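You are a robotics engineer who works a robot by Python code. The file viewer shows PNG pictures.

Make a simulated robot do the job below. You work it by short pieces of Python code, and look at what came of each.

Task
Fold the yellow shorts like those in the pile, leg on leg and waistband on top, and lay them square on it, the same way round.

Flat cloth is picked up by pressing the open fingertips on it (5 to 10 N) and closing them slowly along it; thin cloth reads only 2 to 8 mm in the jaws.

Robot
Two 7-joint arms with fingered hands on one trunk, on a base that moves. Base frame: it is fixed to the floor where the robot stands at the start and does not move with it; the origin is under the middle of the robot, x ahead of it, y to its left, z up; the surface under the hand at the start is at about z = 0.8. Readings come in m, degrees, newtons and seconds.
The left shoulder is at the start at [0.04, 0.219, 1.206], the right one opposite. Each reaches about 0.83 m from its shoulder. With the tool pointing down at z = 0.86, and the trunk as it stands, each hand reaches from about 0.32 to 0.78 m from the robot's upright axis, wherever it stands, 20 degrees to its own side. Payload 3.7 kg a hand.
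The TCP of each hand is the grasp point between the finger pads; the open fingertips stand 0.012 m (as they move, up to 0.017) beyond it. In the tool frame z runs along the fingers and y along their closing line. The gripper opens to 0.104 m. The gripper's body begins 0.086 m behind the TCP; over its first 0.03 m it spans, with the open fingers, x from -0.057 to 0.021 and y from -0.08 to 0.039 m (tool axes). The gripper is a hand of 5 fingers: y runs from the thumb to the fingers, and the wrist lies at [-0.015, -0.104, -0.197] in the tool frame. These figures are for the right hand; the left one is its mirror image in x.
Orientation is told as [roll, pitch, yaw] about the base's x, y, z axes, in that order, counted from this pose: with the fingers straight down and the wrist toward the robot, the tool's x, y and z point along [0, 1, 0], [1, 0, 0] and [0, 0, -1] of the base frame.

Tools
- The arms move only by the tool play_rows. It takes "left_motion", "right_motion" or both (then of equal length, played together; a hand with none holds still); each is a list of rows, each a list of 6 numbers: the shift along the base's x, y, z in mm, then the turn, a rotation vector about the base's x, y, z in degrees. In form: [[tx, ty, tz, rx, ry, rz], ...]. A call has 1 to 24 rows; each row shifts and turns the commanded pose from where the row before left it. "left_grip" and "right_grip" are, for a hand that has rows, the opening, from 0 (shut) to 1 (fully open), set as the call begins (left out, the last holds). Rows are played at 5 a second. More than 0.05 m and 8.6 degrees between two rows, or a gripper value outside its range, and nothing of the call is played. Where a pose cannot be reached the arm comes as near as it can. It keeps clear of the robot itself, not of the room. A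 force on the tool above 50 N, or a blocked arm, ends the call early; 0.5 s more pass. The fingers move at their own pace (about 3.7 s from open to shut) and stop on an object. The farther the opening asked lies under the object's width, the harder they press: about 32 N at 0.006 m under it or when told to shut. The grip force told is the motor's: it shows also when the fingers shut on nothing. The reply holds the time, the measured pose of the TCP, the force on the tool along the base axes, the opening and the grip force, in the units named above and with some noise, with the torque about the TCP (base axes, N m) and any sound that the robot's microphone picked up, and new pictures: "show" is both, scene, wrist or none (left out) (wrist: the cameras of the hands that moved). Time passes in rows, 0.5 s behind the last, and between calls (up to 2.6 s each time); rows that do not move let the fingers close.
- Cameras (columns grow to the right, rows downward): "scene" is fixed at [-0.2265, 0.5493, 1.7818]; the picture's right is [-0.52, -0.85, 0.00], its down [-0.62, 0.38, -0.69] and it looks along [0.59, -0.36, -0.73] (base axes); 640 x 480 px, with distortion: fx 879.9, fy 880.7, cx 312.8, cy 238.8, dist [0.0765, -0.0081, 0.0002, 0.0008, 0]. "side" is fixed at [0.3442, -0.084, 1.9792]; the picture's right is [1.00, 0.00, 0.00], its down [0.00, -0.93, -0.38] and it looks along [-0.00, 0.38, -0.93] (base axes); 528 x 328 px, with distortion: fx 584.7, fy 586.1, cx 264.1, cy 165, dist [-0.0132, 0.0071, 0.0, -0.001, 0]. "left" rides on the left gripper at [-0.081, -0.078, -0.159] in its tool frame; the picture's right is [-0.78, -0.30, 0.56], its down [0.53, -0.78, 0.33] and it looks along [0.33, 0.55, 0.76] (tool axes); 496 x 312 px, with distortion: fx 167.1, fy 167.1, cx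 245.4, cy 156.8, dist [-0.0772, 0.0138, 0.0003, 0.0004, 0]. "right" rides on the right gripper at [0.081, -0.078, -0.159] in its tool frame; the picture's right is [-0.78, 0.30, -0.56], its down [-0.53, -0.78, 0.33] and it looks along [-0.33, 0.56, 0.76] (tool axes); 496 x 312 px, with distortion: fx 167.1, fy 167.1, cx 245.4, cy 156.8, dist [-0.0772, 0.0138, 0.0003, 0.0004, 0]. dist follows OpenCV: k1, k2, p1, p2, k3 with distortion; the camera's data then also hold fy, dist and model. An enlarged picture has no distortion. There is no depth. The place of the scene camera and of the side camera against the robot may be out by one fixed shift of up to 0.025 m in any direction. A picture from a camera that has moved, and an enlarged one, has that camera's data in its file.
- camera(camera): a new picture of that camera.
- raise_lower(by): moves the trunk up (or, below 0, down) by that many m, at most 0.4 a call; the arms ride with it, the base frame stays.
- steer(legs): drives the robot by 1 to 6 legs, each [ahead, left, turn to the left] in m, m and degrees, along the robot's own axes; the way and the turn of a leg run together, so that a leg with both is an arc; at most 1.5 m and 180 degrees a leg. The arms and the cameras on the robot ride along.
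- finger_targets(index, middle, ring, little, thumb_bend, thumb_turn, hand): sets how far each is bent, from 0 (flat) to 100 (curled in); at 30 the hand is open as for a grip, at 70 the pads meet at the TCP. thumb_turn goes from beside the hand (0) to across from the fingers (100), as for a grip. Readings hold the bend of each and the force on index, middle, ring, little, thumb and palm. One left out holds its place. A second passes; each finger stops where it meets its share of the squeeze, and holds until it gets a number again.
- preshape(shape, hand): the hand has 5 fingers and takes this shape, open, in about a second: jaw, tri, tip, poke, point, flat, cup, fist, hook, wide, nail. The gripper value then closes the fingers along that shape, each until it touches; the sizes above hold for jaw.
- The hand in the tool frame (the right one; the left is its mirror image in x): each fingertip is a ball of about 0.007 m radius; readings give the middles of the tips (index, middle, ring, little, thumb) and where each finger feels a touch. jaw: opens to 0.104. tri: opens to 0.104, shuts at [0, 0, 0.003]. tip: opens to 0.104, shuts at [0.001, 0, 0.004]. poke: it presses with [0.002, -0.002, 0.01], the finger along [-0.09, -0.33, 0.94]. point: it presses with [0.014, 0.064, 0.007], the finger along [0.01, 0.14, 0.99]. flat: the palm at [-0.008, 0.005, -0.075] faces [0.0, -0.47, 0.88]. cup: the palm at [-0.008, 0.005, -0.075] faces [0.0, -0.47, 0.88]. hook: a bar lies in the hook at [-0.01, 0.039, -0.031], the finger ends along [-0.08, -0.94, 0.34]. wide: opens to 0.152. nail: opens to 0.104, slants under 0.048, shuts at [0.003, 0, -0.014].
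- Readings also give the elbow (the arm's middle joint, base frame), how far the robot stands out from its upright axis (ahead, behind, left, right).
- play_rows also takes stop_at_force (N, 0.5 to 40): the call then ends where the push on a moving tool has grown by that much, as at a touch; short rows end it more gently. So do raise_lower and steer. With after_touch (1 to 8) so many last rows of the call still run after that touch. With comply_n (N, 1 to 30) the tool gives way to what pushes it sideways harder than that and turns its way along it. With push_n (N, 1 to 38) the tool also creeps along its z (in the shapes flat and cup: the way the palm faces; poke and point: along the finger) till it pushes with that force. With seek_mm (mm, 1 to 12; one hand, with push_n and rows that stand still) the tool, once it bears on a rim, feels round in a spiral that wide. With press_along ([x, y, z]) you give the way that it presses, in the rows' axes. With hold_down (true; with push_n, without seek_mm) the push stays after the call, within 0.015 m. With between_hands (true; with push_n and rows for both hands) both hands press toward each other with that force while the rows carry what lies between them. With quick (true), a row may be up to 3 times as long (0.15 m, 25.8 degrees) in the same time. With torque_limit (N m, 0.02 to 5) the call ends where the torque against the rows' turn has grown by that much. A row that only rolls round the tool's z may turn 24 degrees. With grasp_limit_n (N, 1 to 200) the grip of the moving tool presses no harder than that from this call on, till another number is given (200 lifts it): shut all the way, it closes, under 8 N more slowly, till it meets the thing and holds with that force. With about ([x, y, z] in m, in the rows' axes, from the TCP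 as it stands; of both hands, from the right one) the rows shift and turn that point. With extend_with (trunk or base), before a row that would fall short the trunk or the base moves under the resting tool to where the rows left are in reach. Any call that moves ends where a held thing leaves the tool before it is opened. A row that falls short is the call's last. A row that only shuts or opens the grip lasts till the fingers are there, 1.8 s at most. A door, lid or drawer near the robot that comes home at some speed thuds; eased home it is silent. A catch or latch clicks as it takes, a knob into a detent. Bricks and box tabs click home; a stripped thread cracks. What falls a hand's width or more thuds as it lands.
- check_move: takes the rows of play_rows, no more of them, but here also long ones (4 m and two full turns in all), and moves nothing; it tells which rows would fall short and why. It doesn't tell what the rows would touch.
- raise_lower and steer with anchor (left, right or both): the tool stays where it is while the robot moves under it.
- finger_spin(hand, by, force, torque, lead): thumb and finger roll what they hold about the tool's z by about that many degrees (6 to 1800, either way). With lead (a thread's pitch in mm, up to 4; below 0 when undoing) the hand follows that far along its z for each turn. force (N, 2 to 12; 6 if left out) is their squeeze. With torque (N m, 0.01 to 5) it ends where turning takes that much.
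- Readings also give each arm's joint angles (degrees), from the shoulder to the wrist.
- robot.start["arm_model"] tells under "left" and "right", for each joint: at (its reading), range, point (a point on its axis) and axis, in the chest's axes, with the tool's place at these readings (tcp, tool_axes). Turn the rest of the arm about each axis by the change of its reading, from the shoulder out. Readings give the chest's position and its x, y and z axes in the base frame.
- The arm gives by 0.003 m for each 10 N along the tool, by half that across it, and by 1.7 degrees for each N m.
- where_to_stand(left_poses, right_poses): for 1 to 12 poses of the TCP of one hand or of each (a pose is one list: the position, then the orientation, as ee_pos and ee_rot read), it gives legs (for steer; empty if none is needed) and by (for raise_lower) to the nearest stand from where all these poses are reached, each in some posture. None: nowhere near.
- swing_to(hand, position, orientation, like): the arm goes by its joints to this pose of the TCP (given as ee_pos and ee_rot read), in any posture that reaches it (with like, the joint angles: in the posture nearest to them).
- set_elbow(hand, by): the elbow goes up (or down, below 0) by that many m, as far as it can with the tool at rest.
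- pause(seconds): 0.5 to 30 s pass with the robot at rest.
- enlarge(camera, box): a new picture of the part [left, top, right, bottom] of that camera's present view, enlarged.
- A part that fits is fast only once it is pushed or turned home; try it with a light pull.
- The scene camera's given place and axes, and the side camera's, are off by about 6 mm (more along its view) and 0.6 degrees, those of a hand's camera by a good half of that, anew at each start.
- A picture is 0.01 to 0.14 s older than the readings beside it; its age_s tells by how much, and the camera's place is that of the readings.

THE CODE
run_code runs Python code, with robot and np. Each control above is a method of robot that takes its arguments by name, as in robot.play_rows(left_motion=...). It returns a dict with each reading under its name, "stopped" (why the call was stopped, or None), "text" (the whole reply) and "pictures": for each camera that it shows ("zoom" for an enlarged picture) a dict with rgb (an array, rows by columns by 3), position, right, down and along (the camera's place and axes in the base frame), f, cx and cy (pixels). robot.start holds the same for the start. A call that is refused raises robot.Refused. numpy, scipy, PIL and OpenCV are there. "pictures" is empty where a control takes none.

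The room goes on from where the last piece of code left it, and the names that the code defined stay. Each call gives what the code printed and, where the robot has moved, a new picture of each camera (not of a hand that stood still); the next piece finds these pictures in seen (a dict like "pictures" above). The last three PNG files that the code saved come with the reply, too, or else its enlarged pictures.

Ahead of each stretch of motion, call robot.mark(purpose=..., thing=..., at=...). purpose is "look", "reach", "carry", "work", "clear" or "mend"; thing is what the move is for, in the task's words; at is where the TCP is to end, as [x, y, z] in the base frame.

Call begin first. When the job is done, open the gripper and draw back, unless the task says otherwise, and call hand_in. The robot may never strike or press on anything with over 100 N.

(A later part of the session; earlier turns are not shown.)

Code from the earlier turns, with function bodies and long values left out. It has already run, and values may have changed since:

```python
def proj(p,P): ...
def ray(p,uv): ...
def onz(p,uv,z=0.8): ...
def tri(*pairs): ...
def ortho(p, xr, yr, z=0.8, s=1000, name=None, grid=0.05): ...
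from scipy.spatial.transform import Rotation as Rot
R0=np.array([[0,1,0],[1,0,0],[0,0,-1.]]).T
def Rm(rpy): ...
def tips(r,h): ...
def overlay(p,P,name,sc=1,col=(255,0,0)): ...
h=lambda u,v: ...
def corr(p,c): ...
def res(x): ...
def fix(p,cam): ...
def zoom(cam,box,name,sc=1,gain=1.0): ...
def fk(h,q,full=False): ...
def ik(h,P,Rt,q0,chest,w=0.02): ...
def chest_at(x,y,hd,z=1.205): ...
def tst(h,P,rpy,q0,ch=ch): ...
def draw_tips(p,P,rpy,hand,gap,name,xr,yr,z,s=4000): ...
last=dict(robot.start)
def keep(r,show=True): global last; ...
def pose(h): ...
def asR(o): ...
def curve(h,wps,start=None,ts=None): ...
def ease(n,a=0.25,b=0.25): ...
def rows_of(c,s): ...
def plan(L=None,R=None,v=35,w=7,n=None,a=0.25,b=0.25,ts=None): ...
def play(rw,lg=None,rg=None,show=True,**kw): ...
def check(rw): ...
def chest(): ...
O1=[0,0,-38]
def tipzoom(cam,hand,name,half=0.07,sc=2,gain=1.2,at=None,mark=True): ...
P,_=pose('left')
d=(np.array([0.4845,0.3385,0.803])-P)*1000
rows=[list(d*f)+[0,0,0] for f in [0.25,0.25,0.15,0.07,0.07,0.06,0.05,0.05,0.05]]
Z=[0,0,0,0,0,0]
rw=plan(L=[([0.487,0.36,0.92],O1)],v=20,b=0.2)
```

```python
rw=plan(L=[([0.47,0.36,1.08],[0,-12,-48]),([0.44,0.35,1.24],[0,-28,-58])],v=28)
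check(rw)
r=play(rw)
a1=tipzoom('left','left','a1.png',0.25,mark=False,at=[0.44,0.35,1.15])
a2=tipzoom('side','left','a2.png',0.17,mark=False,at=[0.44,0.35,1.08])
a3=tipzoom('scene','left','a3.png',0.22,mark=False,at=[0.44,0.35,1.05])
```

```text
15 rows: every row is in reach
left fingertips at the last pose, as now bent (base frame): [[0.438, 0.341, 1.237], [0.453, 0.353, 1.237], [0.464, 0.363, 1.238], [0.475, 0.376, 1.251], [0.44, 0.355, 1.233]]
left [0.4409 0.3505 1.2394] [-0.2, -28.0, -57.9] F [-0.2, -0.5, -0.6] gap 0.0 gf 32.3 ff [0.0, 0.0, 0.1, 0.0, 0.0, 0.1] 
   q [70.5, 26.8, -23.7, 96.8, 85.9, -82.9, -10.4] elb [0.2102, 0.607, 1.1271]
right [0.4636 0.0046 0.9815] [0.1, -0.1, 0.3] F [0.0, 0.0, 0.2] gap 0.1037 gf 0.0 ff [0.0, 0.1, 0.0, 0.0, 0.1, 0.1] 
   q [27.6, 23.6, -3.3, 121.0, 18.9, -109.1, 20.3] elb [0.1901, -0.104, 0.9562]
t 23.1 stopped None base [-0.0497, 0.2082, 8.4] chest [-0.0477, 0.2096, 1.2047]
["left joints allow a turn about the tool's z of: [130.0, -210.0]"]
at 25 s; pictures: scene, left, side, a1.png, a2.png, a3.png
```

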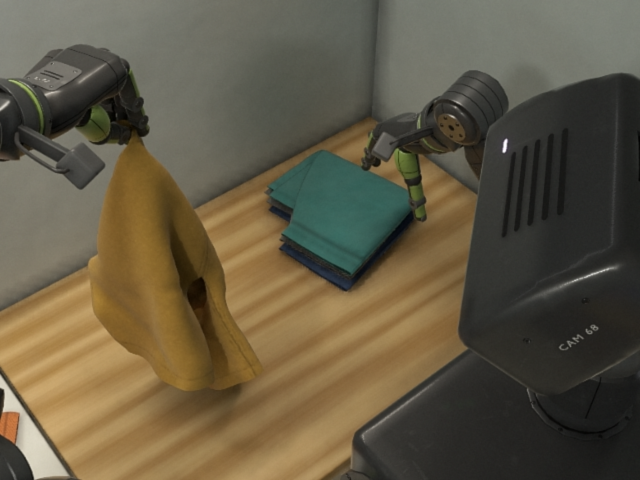

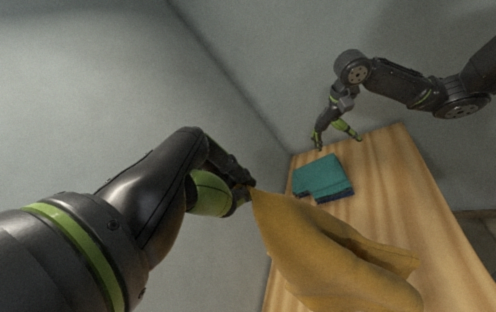

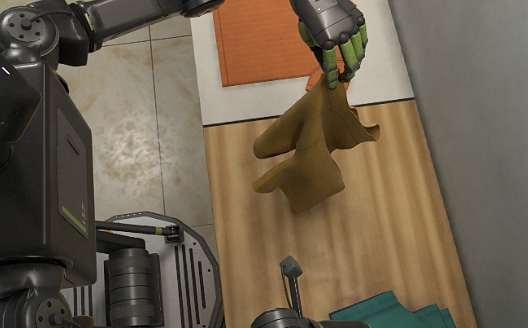

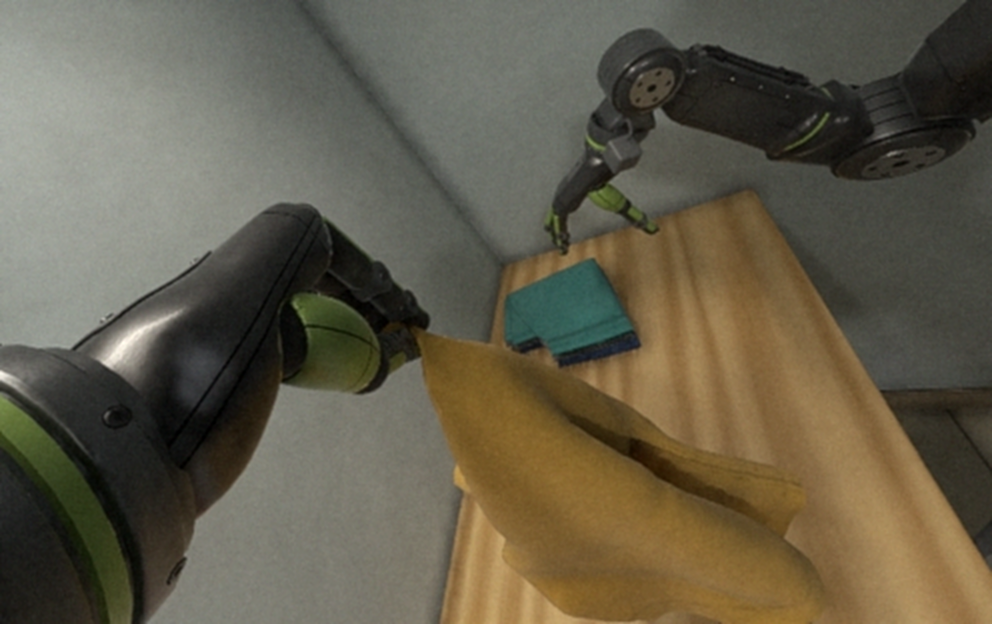

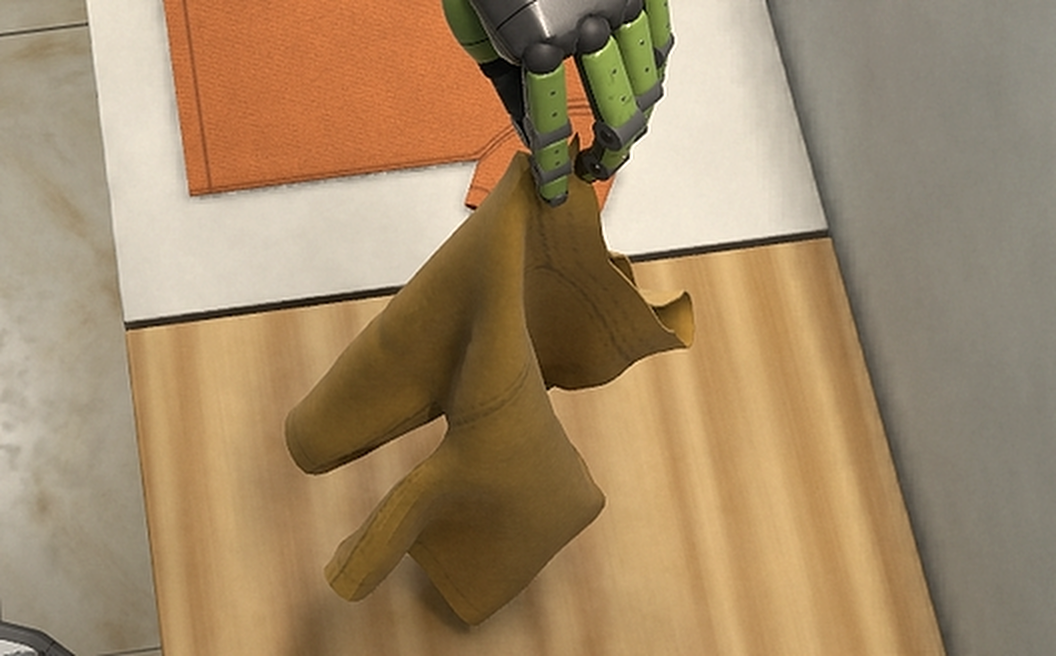

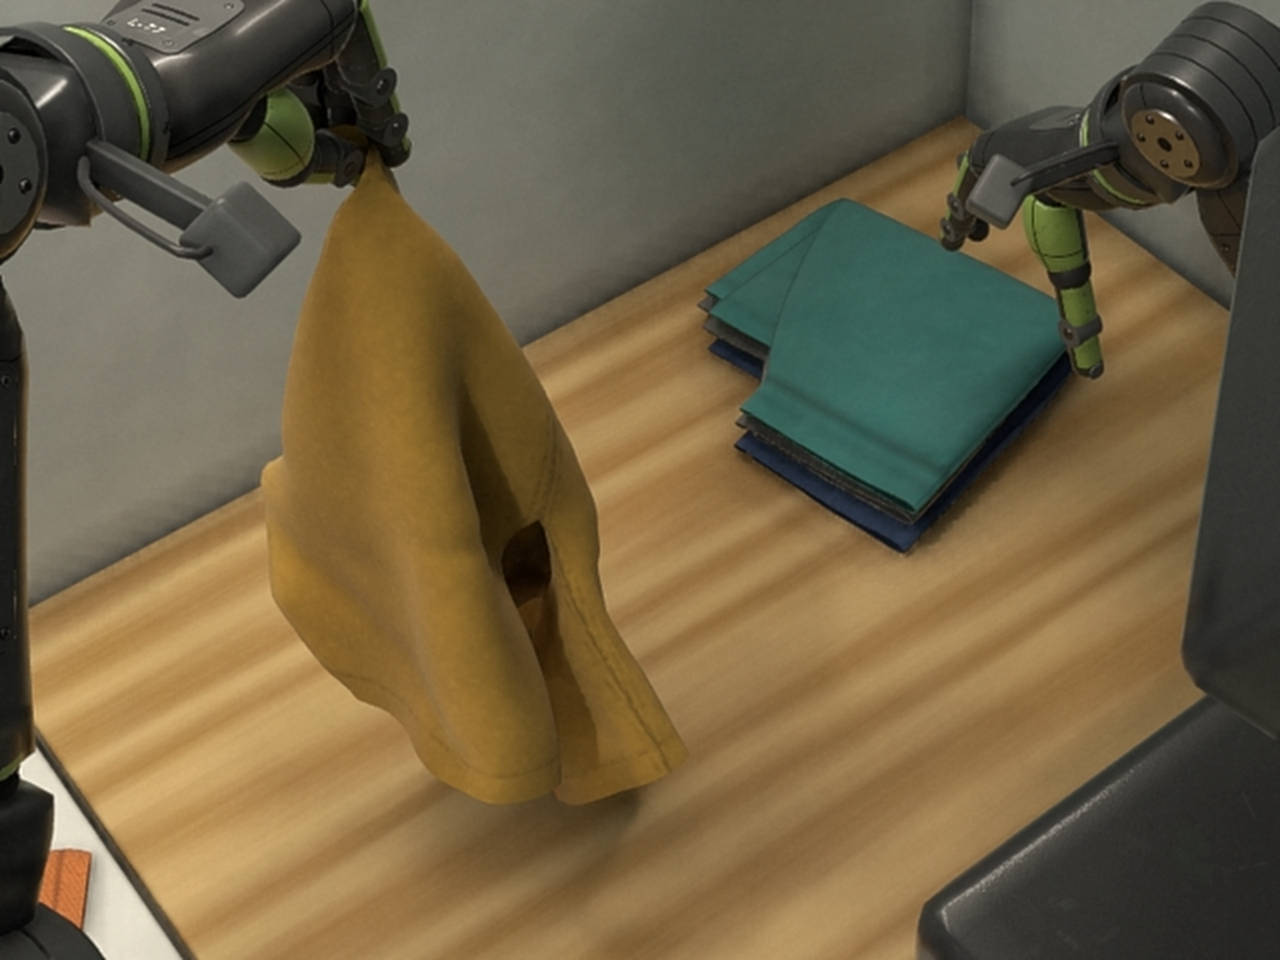

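```python
b1=zoom('side',[310,70,400,160],'b1.png',3,1.7)
b2=zoom('side',[245,100,365,220],'b2.png',3,1.6)
b3=zoom('scene',[70,225,230,400],'b3.png',2,1.4)
```

```text
at 30 s; pictures: b1.png, b2.png, b3.png
```

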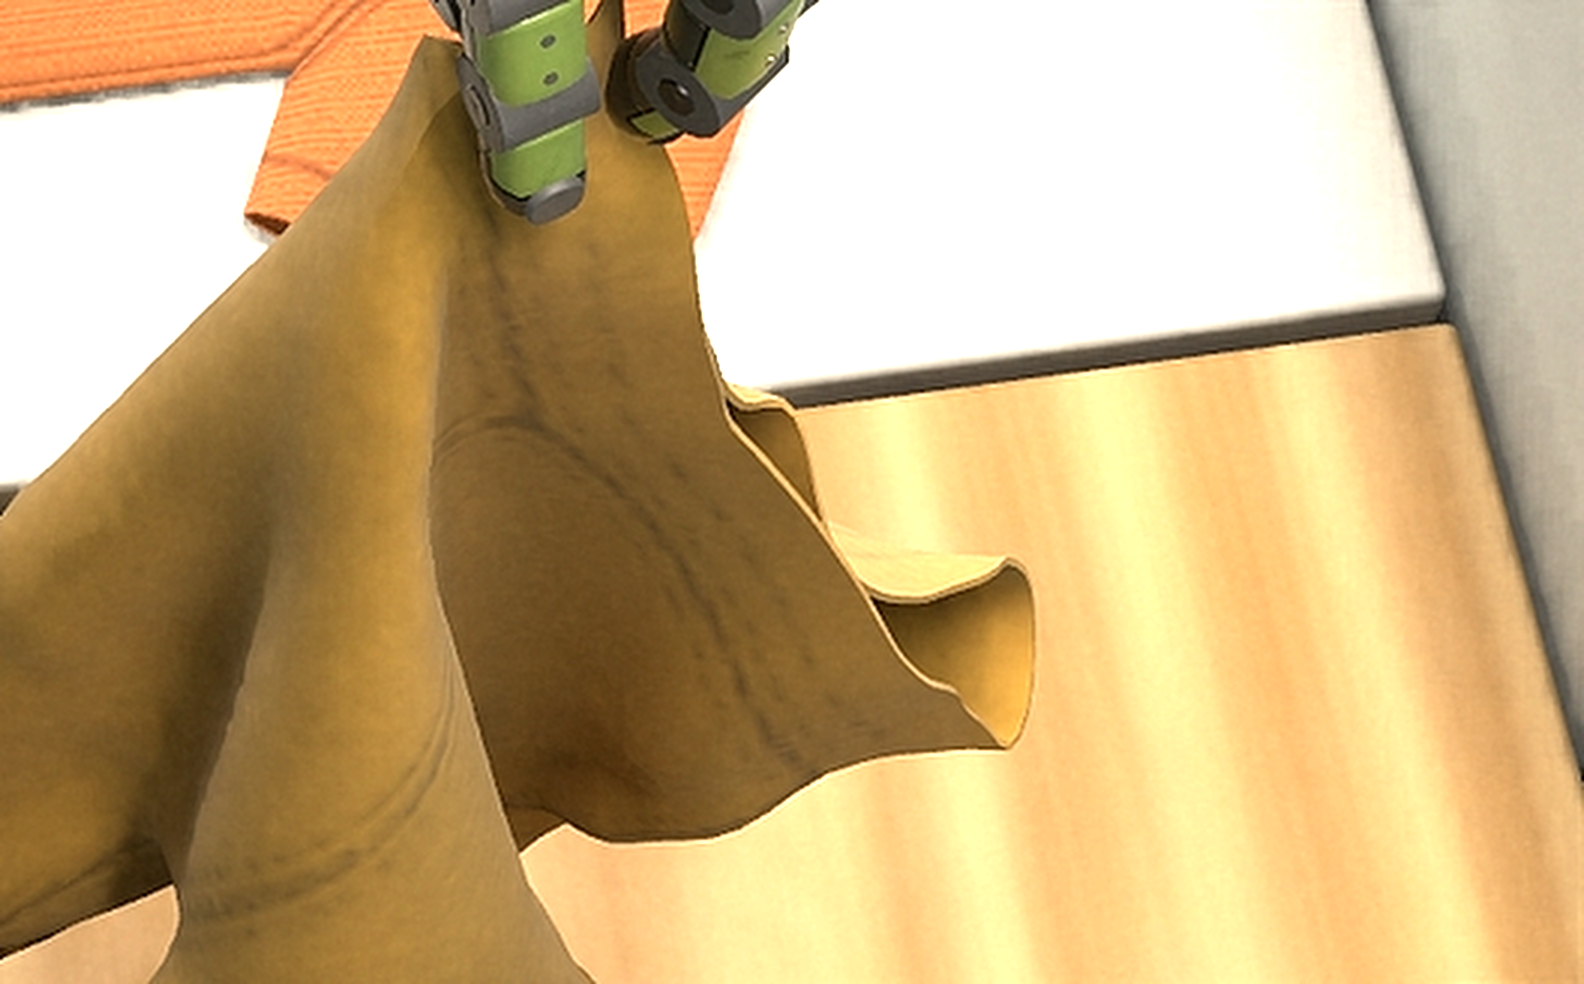

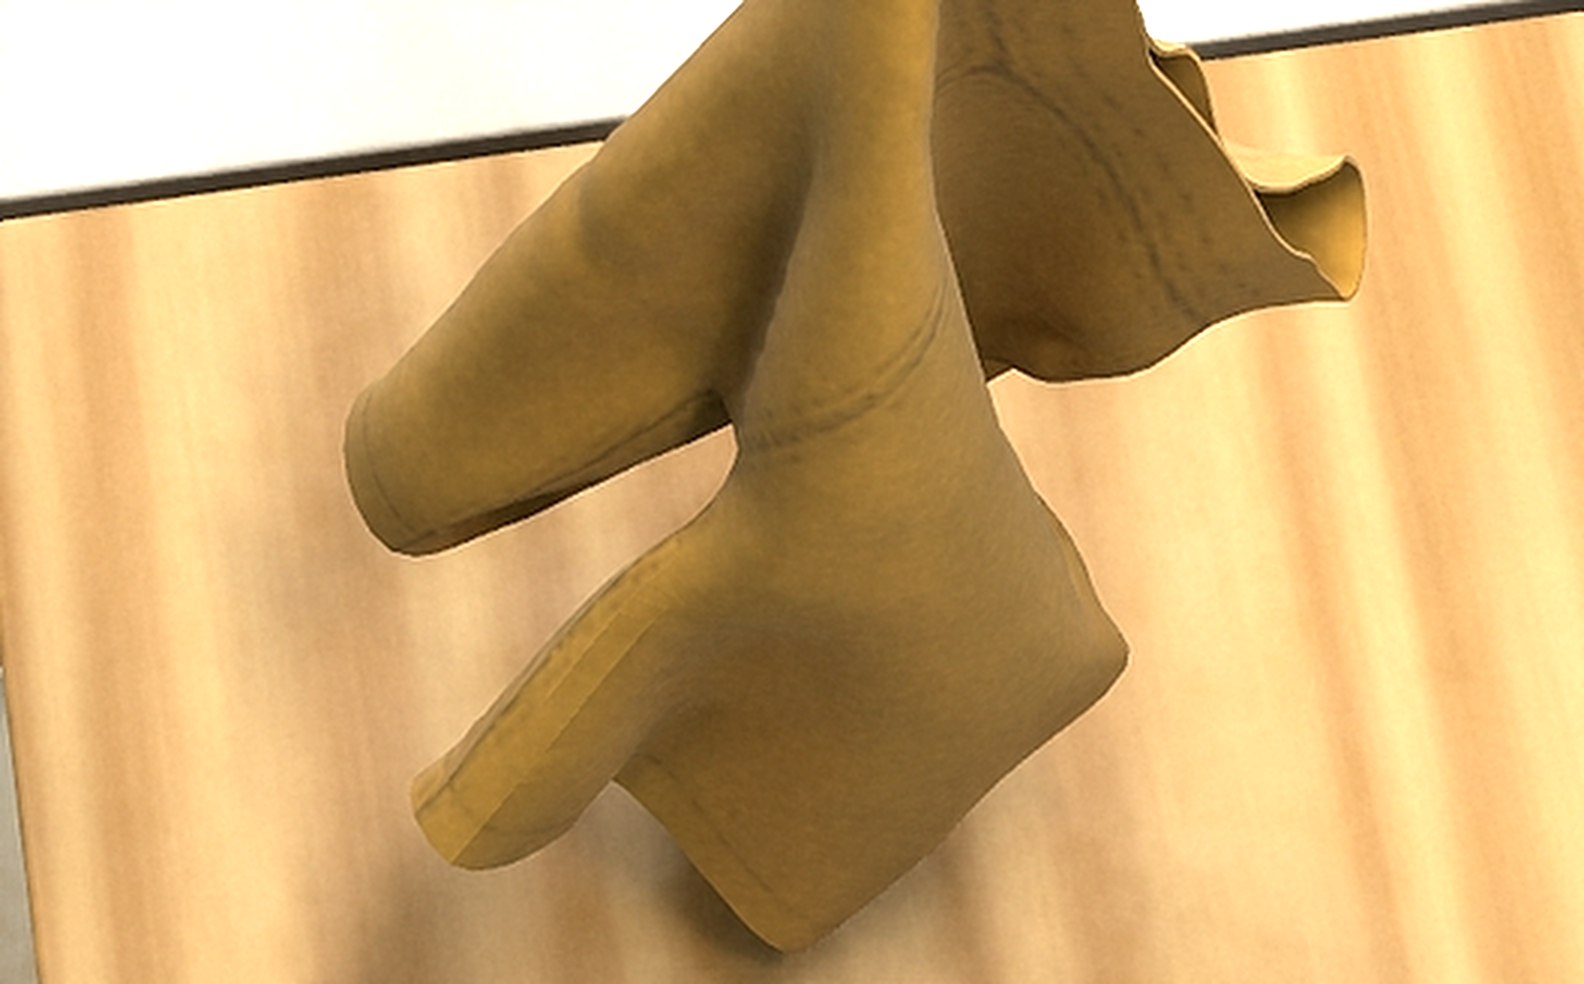

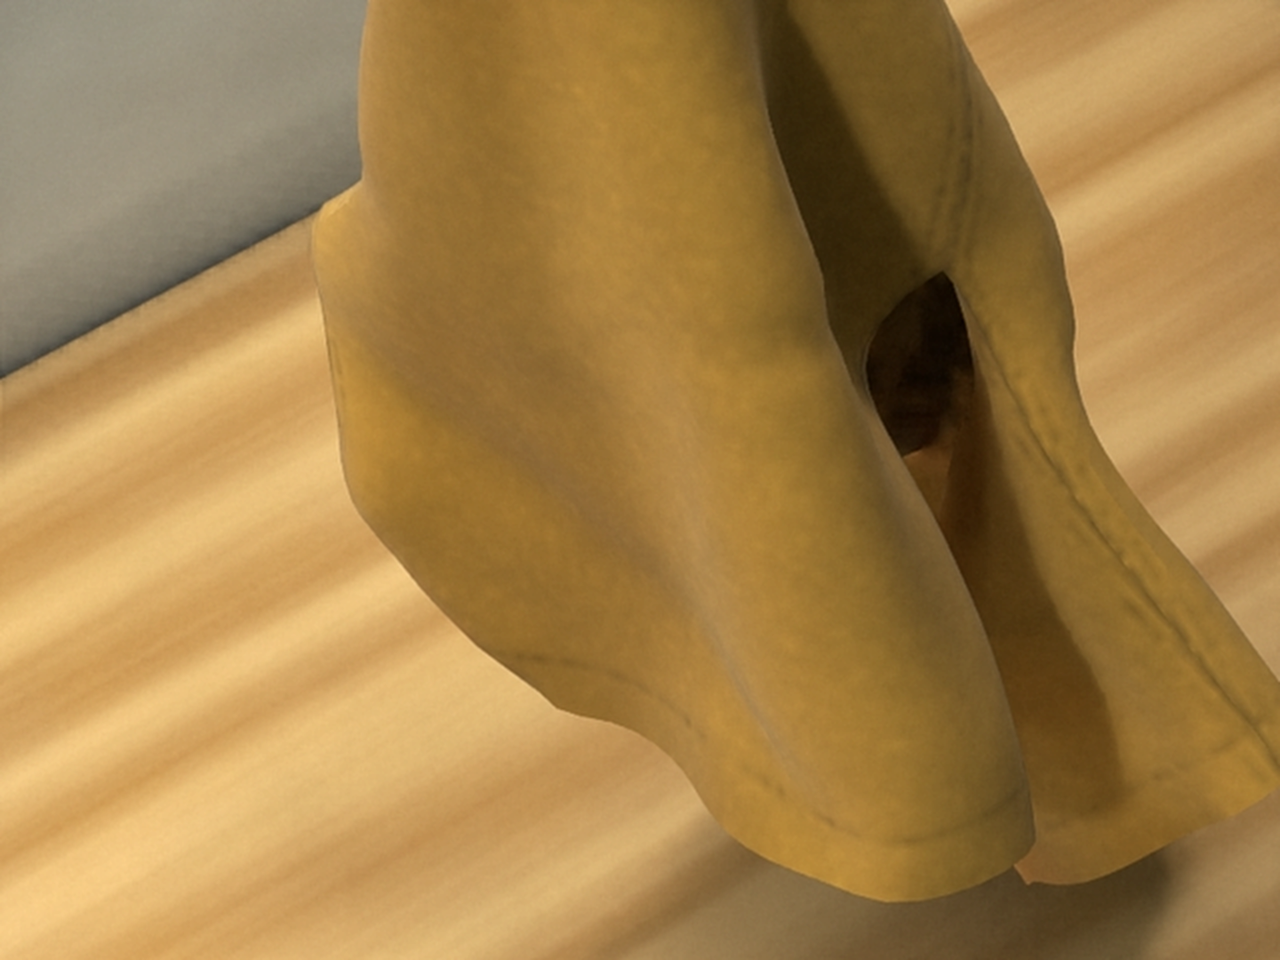

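```python
for nm,uv in dict(c1=(1005,745),f2=(1010,560),f3=(790,405),f4=(735,390)).items():
    print(nm,tri((b1,uv),(b3,(322,208))),tri((b1,uv),(a1,(457,470))))
print('crotch',tri((b2,(738,440)),(b3,(944,272)),(a1,(632,437))))
print('inner1',tri((b2,(415,795)),(a3,(690,757)),(a1,(806,490))))
for z in [1.15,1.12,1.1,1.08,1.06,1.04]:
    P=onz(b1,[(1005,745)],z)[0]; print(z,P.round(3),np.linalg.norm(P-np.array(last['left_ee_pos'])).round(3),proj(a3,P)[0].round(),proj(a1,P)[0].round())
```

```text
c1 (array([0.5571, 0.3948, 0.9578]), [0.0097, 0.0097]) (array([0.5441, 0.3624, 1.0296]), [0.0112, 0.0112])
f2 (array([0.5463, 0.407 , 0.9831]), [0.0034, 0.0034]) (array([0.5332, 0.3737, 1.0563]), [0.0002, 0.0002])
f3 (array([0.5025, 0.4144, 1.0284]), [0.0025, 0.0025]) (array([0.4936, 0.3808, 1.1008]), [0.0026, 0.0026])
f4 (array([0.4933, 0.4147, 1.0362]), [0.0007, 0.0007]) (array([0.4854, 0.3811, 1.1082]), [0.0045, 0.0045])
crotch (array([0.3959, 0.3139, 1.0502]), [0.0009, 0.0007, 0.0016])
inner1 (array([0.3243, 0.2825, 0.921 ]), [0.0048, 0.006, 0.0072])
1.15 [0.511 0.298 1.15 ] 0.125 [[452. 187.]] [[444. 344.]]
1.12 [0.517 0.312 1.12 ] 0.147 [[426. 240.]] [[453. 375.]]
1.1 [0.521 0.321 1.1  ] 0.164 [[410. 274.]] [[459. 395.]]
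1.08 [0.525 0.33  1.08 ] 0.182 [[395. 307.]] [[464. 414.]]
1.06 [0.53  0.339 1.06 ] 0.2 [[379. 339.]] [[469. 432.]]
1.04 [0.534 0.348 1.04 ] 0.22 [[364. 370.]] [[474. 450.]]
at 30 s; pictures: none, as the robot has not moved
```

```python
P,Rl=pose('left')
def rpy(R): return Rot.from_matrix(R@R0.T).as_euler('xyz',degrees=True).round(1)
for ang in(70,90):
  for tilt in (0,20):
    Rn=Rot.from_euler('x',-tilt,degrees=True).as_matrix()@Rl@Rot.from_euler('z',ang,degrees=True).as_matrix()
    print(ang,tilt,rpy(Rn),Rn.T.round(2).tolist())
    q=tst('left',[0.42,0.35,1.24],list(rpy(Rn)),last['left_joint angles'],chest())
    check(plan(L=[([0.42,0.35,1.24],Rn)]))
q=tst('right',[0.41,0.13,1.11],[60,0,0],last['right_joint angles'],chest())
check(plan(R=[([0.41,0.13,1.11],[60,0,0])]))
```

```text
70 0 [  26.5   -9.4 -130.2] [[0.73, -0.52, 0.44], [-0.64, -0.75, 0.16], [0.25, -0.4, -0.88]]
left [0.42, 0.35, 1.24] [np.float64(26.5), np.float64(-9.4), np.float64(-130.2)] [  85.   18.  -31.   66.  111. -112.  -80.] err 0.0 0.0 elbow [0.25 0.56 1.2 ]
13 rows: every row is in reach
left fingertips at the last pose, as now bent (base frame): [[0.412, 0.349, 1.234], [0.428, 0.34, 1.243], [0.439, 0.335, 1.251], [0.446, 0.33, 1.27], [0.427, 0.352, 1.238]]
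70 20 [  40.5  -24.3 -134.3] [[0.73, -0.34, 0.59], [-0.64, -0.65, 0.41], [0.25, -0.68, -0.69]]
left [0.42, 0.35, 1.24] [np.float64(40.5), np.float64(-24.3), np.float64(-134.3)] [  72.   13.  -12.   70.  110. -110.  -81.] err 0.0 0.0 elbow [0.25 0.54 1.13]
12 rows: every row is in reach
left fingertips at the last pose, as now bent (base frame): [[0.413, 0.346, 1.235], [0.429, 0.34, 1.246], [0.439, 0.339, 1.255], [0.447, 0.341, 1.275], [0.427, 0.35, 1.237]]
90 0 [  28.    -0.2 -148. ] [[0.47, -0.75, 0.47], [-0.85, -0.53, 0.0], [0.25, -0.4, -0.88]]
left [0.42, 0.35, 1.24] [np.float64(28.0), np.float64(-0.2), np.float64(-148.0)] [  99.   21.  -59.   58.  128. -112. -106.] err 0.0 0.0 elbow [0.24 0.57 1.26]
16 rows: every row is in reach
left fingertips at the last pose, as now bent (base frame): [[0.414, 0.351, 1.232], [0.425, 0.337, 1.242], [0.432, 0.329, 1.251], [0.435, 0.321, 1.27], [0.428, 0.35, 1.238]]
90 20 [  45.2  -10.6 -149.6] [[0.47, -0.54, 0.7], [-0.85, -0.5, 0.18], [0.25, -0.68, -0.69]]
left [0.42, 0.35, 1.24] [np.float64(45.2), np.float64(-10.6), np.float64(-149.6)] [  82.   19.  -31.   63.  122. -112. -103.] err 0.0 0.0 elbow [0.24 0.57 1.18]
16 rows: every row is in reach
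left fingertips at the last pose, as now bent (base frame): [[0.414, 0.349, 1.232], [0.425, 0.339, 1.246], [0.432, 0.334, 1.257], [0.435, 0.333, 1.278], [0.428, 0.349, 1.238]]
right [0.41, 0.13, 1.11] [60, 0, 0] [  29.   -2.   21.  132.   47. -109.   45.] err 0.0 0.0 elbow [0.19 0.02 0.94]
11 rows: every row is in reach
right fingertips at the last pose, as now bent (base frame): [[0.467, 0.135, 1.115], [0.468, 0.128, 1.1], [0.468, 0.116, 1.087], [0.466, 0.092, 1.084], [0.35, 0.131, 1.11]]
at 32 s; pictures: scene, side
```

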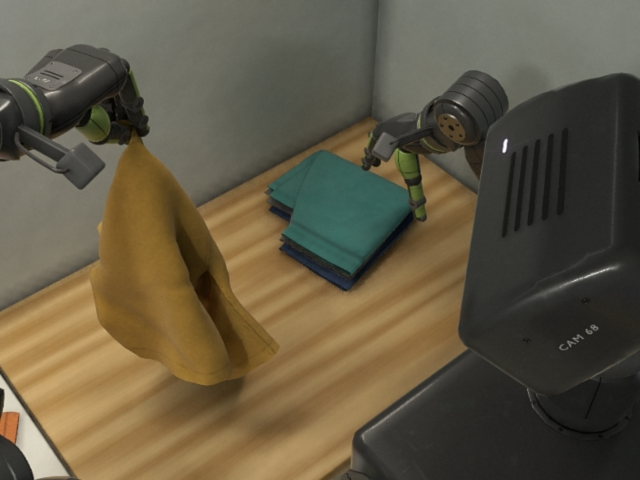

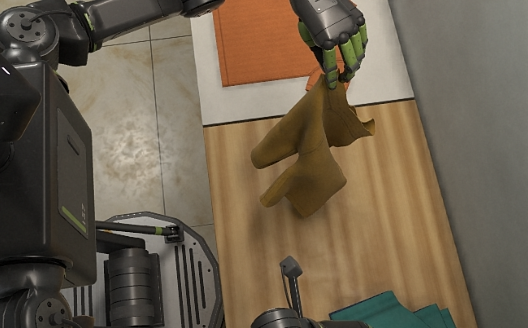

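```python
Rn=Rot.from_euler('x',-8,degrees=True).as_matrix()@Rl@Rot.from_euler('z',78,degrees=True).as_matrix()
rw=plan(L=[([0.43,0.36,1.24],Rn)],R=[([0.43,0.12,1.09],[55,0,0])],n=22,a=0.4,b=0.5)
check(rw)
robot.mark(purpose='reach',thing='first waist corner of the yellow shorts',at=[0.43,0.27,1.08])
r=play(rw,rg=0.75)
```

```text
22 rows: every row is in reach
left fingertips at the last pose, as now bent (base frame): [[0.423, 0.358, 1.233], [0.437, 0.348, 1.243], [0.447, 0.343, 1.253], [0.452, 0.34, 1.273], [0.437, 0.36, 1.237]]
right fingertips at the last pose, as now bent (base frame): [[0.486, 0.126, 1.094], [0.487, 0.117, 1.08], [0.487, 0.104, 1.068], [0.485, 0.08, 1.067], [0.369, 0.122, 1.09]]
left [0.4298 0.3596 1.2398] [33.4, -11.3, -138.3] F [-0.4, -0.5, 0.0] gap 0.0 gf 32.0 ff [0.0, 0.0, 0.0, 0.0, 0.1, 0.1] 
   q [89.2, 22.1, -42.8, 60.2, 123.9, -108.1, -94.8] elb [0.237, 0.581, 1.2152]
right [0.4284 0.12   1.0913] [54.6, -0.1, 0.0] F [-3.7, 0.0, 0.7] gap 0.0767 gf 0.2 ff [0.0, 0.0, 0.0, 0.0, 0.2, 0.1] 
   q [25.0, 17.3, 10.6, 128.1, 54.3, -95.1, 52.9] elb [0.179, -0.0771, 0.939]
t 37.5 stopped None base [-0.0497, 0.2082, 8.4] chest [-0.0477, 0.2097, 1.2037]
["left joints allow a turn about the tool's z of: [70.0, -290.0]", "right joints allow a turn about the tool's z of: [120.0, -220.0]"]
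at 38 s; pictures: scene, right, left, side
```

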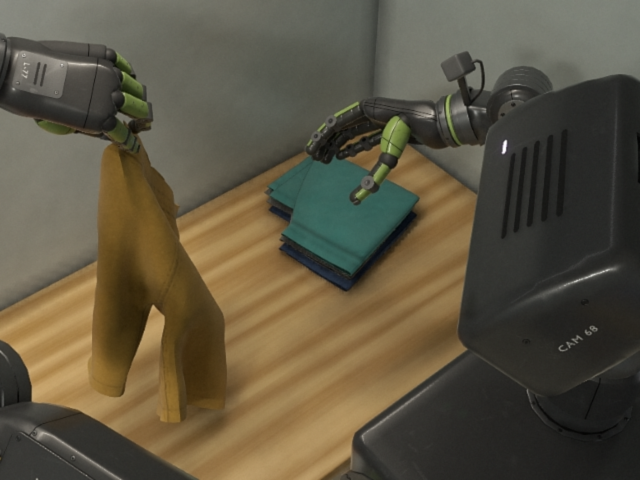

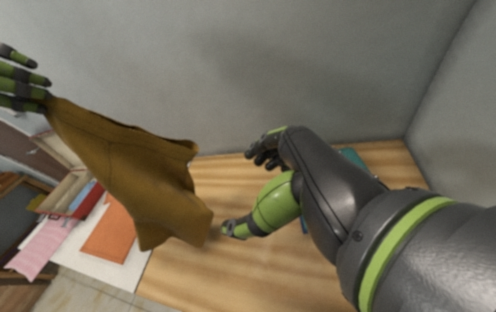

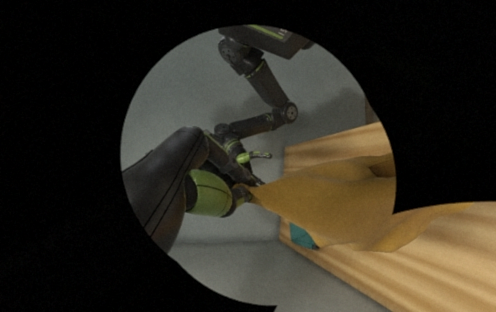

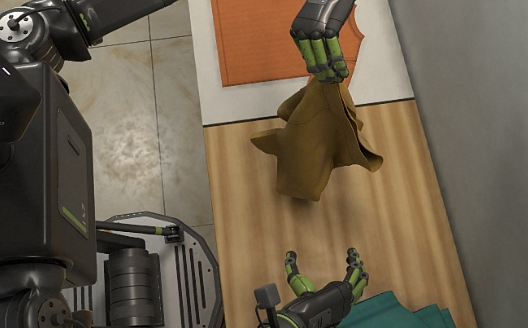

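```python
c1=zoom('side',[315,85,405,185],'c1.png',3,1.7)
c2=zoom('right',[90,90,230,230],'c2.png',3,1.7)
c3=zoom('scene',[100,130,230,280],'c3.png',2,1.5)
```

```text
at 38 s; pictures: c1.png, c2.png, c3.png
```

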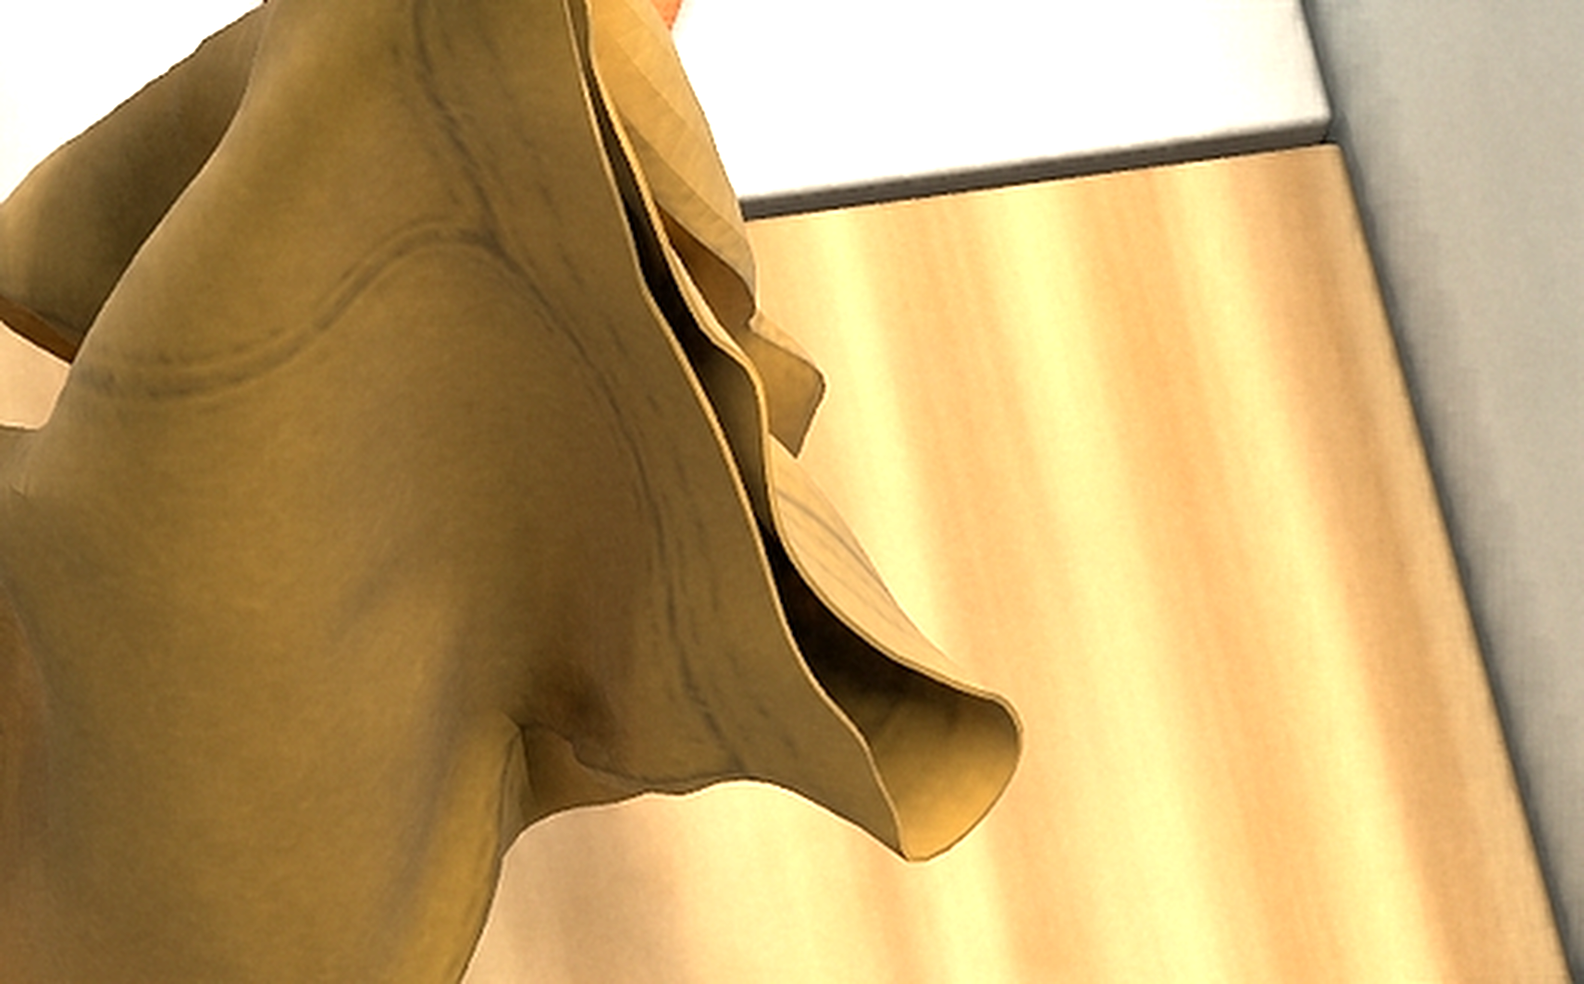

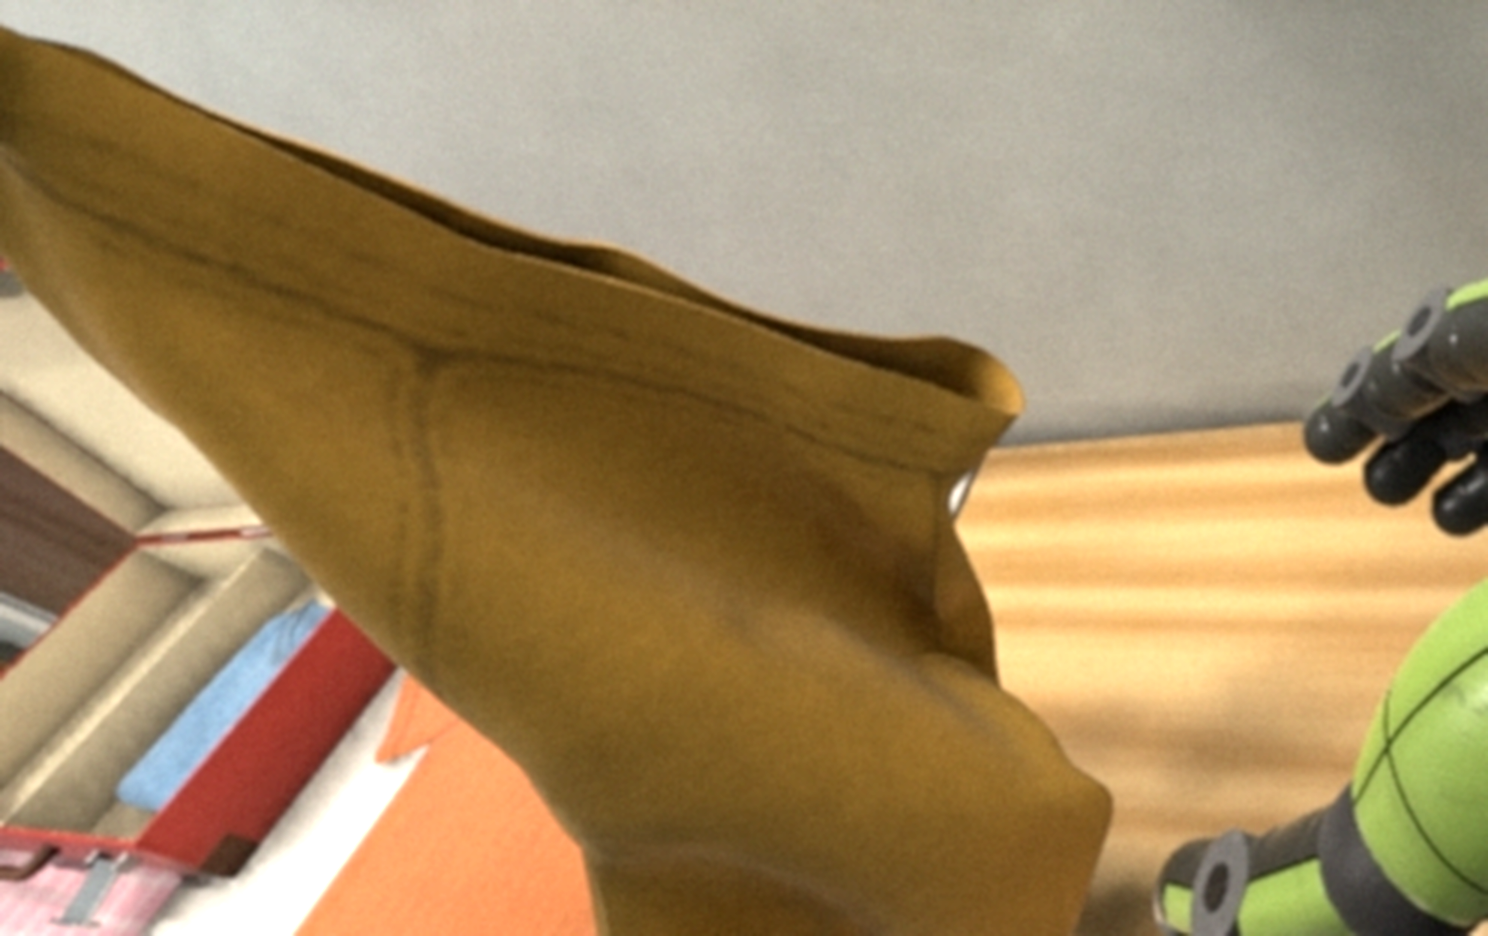

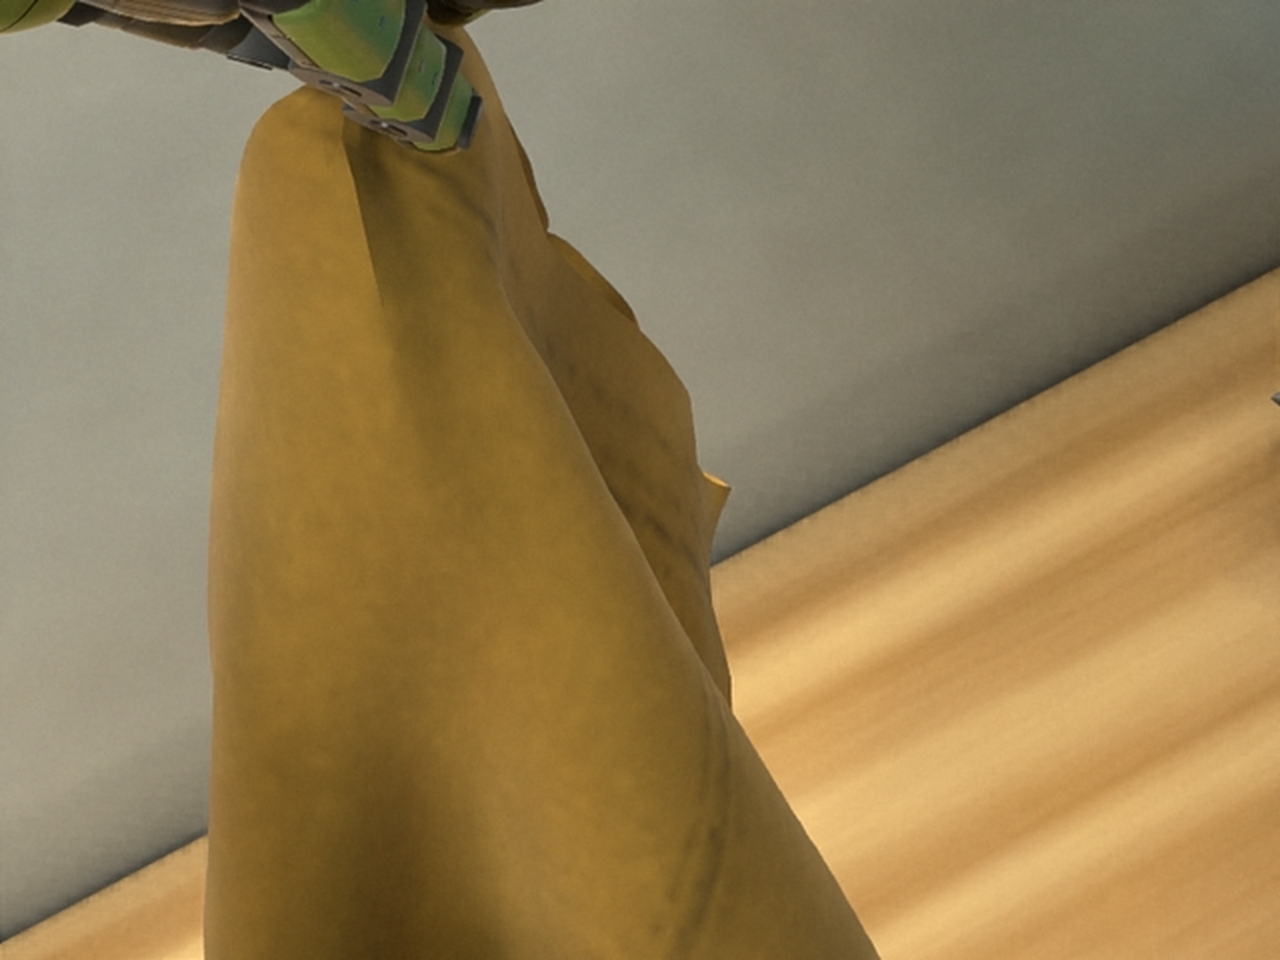

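```python
print('C1',tri((c1,(910,860)),(c2,(1015,416)),(c3,(731,488))))
print('loop',tri((c1,(1015,710)),(c2,(950,338))))
print('seam/band',tri((c1,(745,778)),(c2,(955,478))))
print('centre/band',tri((c1,(500,248)),(c2,(425,352))))
print('kink',tri((c1,(520,728)),(c2,(938,655))))
r=keep(robot.pause(seconds=2),False)
c1=zoom('side',[315,85,405,185],'c1.png',2,1.7)
c2=zoom('right',[90,90,230,230],'c2.png',2,1.7)
c3=zoom('scene',[100,130,230,280],'c3.png',1,1.5)
```

```text
C1 (array([0.5277, 0.2862, 1.0324]), [0.0014, 0.001, 0.0017])
loop (array([0.5414, 0.305 , 1.0571]), [0.0005, 0.0005])
seam/band (array([0.501 , 0.3022, 1.0273]), [0.0028, 0.0028])
centre/band (array([0.4445, 0.3468, 1.1499]), [0.0009, 0.0009])
kink (array([0.4693, 0.3451, 0.9506]), [0.0011, 0.0011])
at 40 s; pictures: scene, side, c1.png, c2.png, c3.png
```

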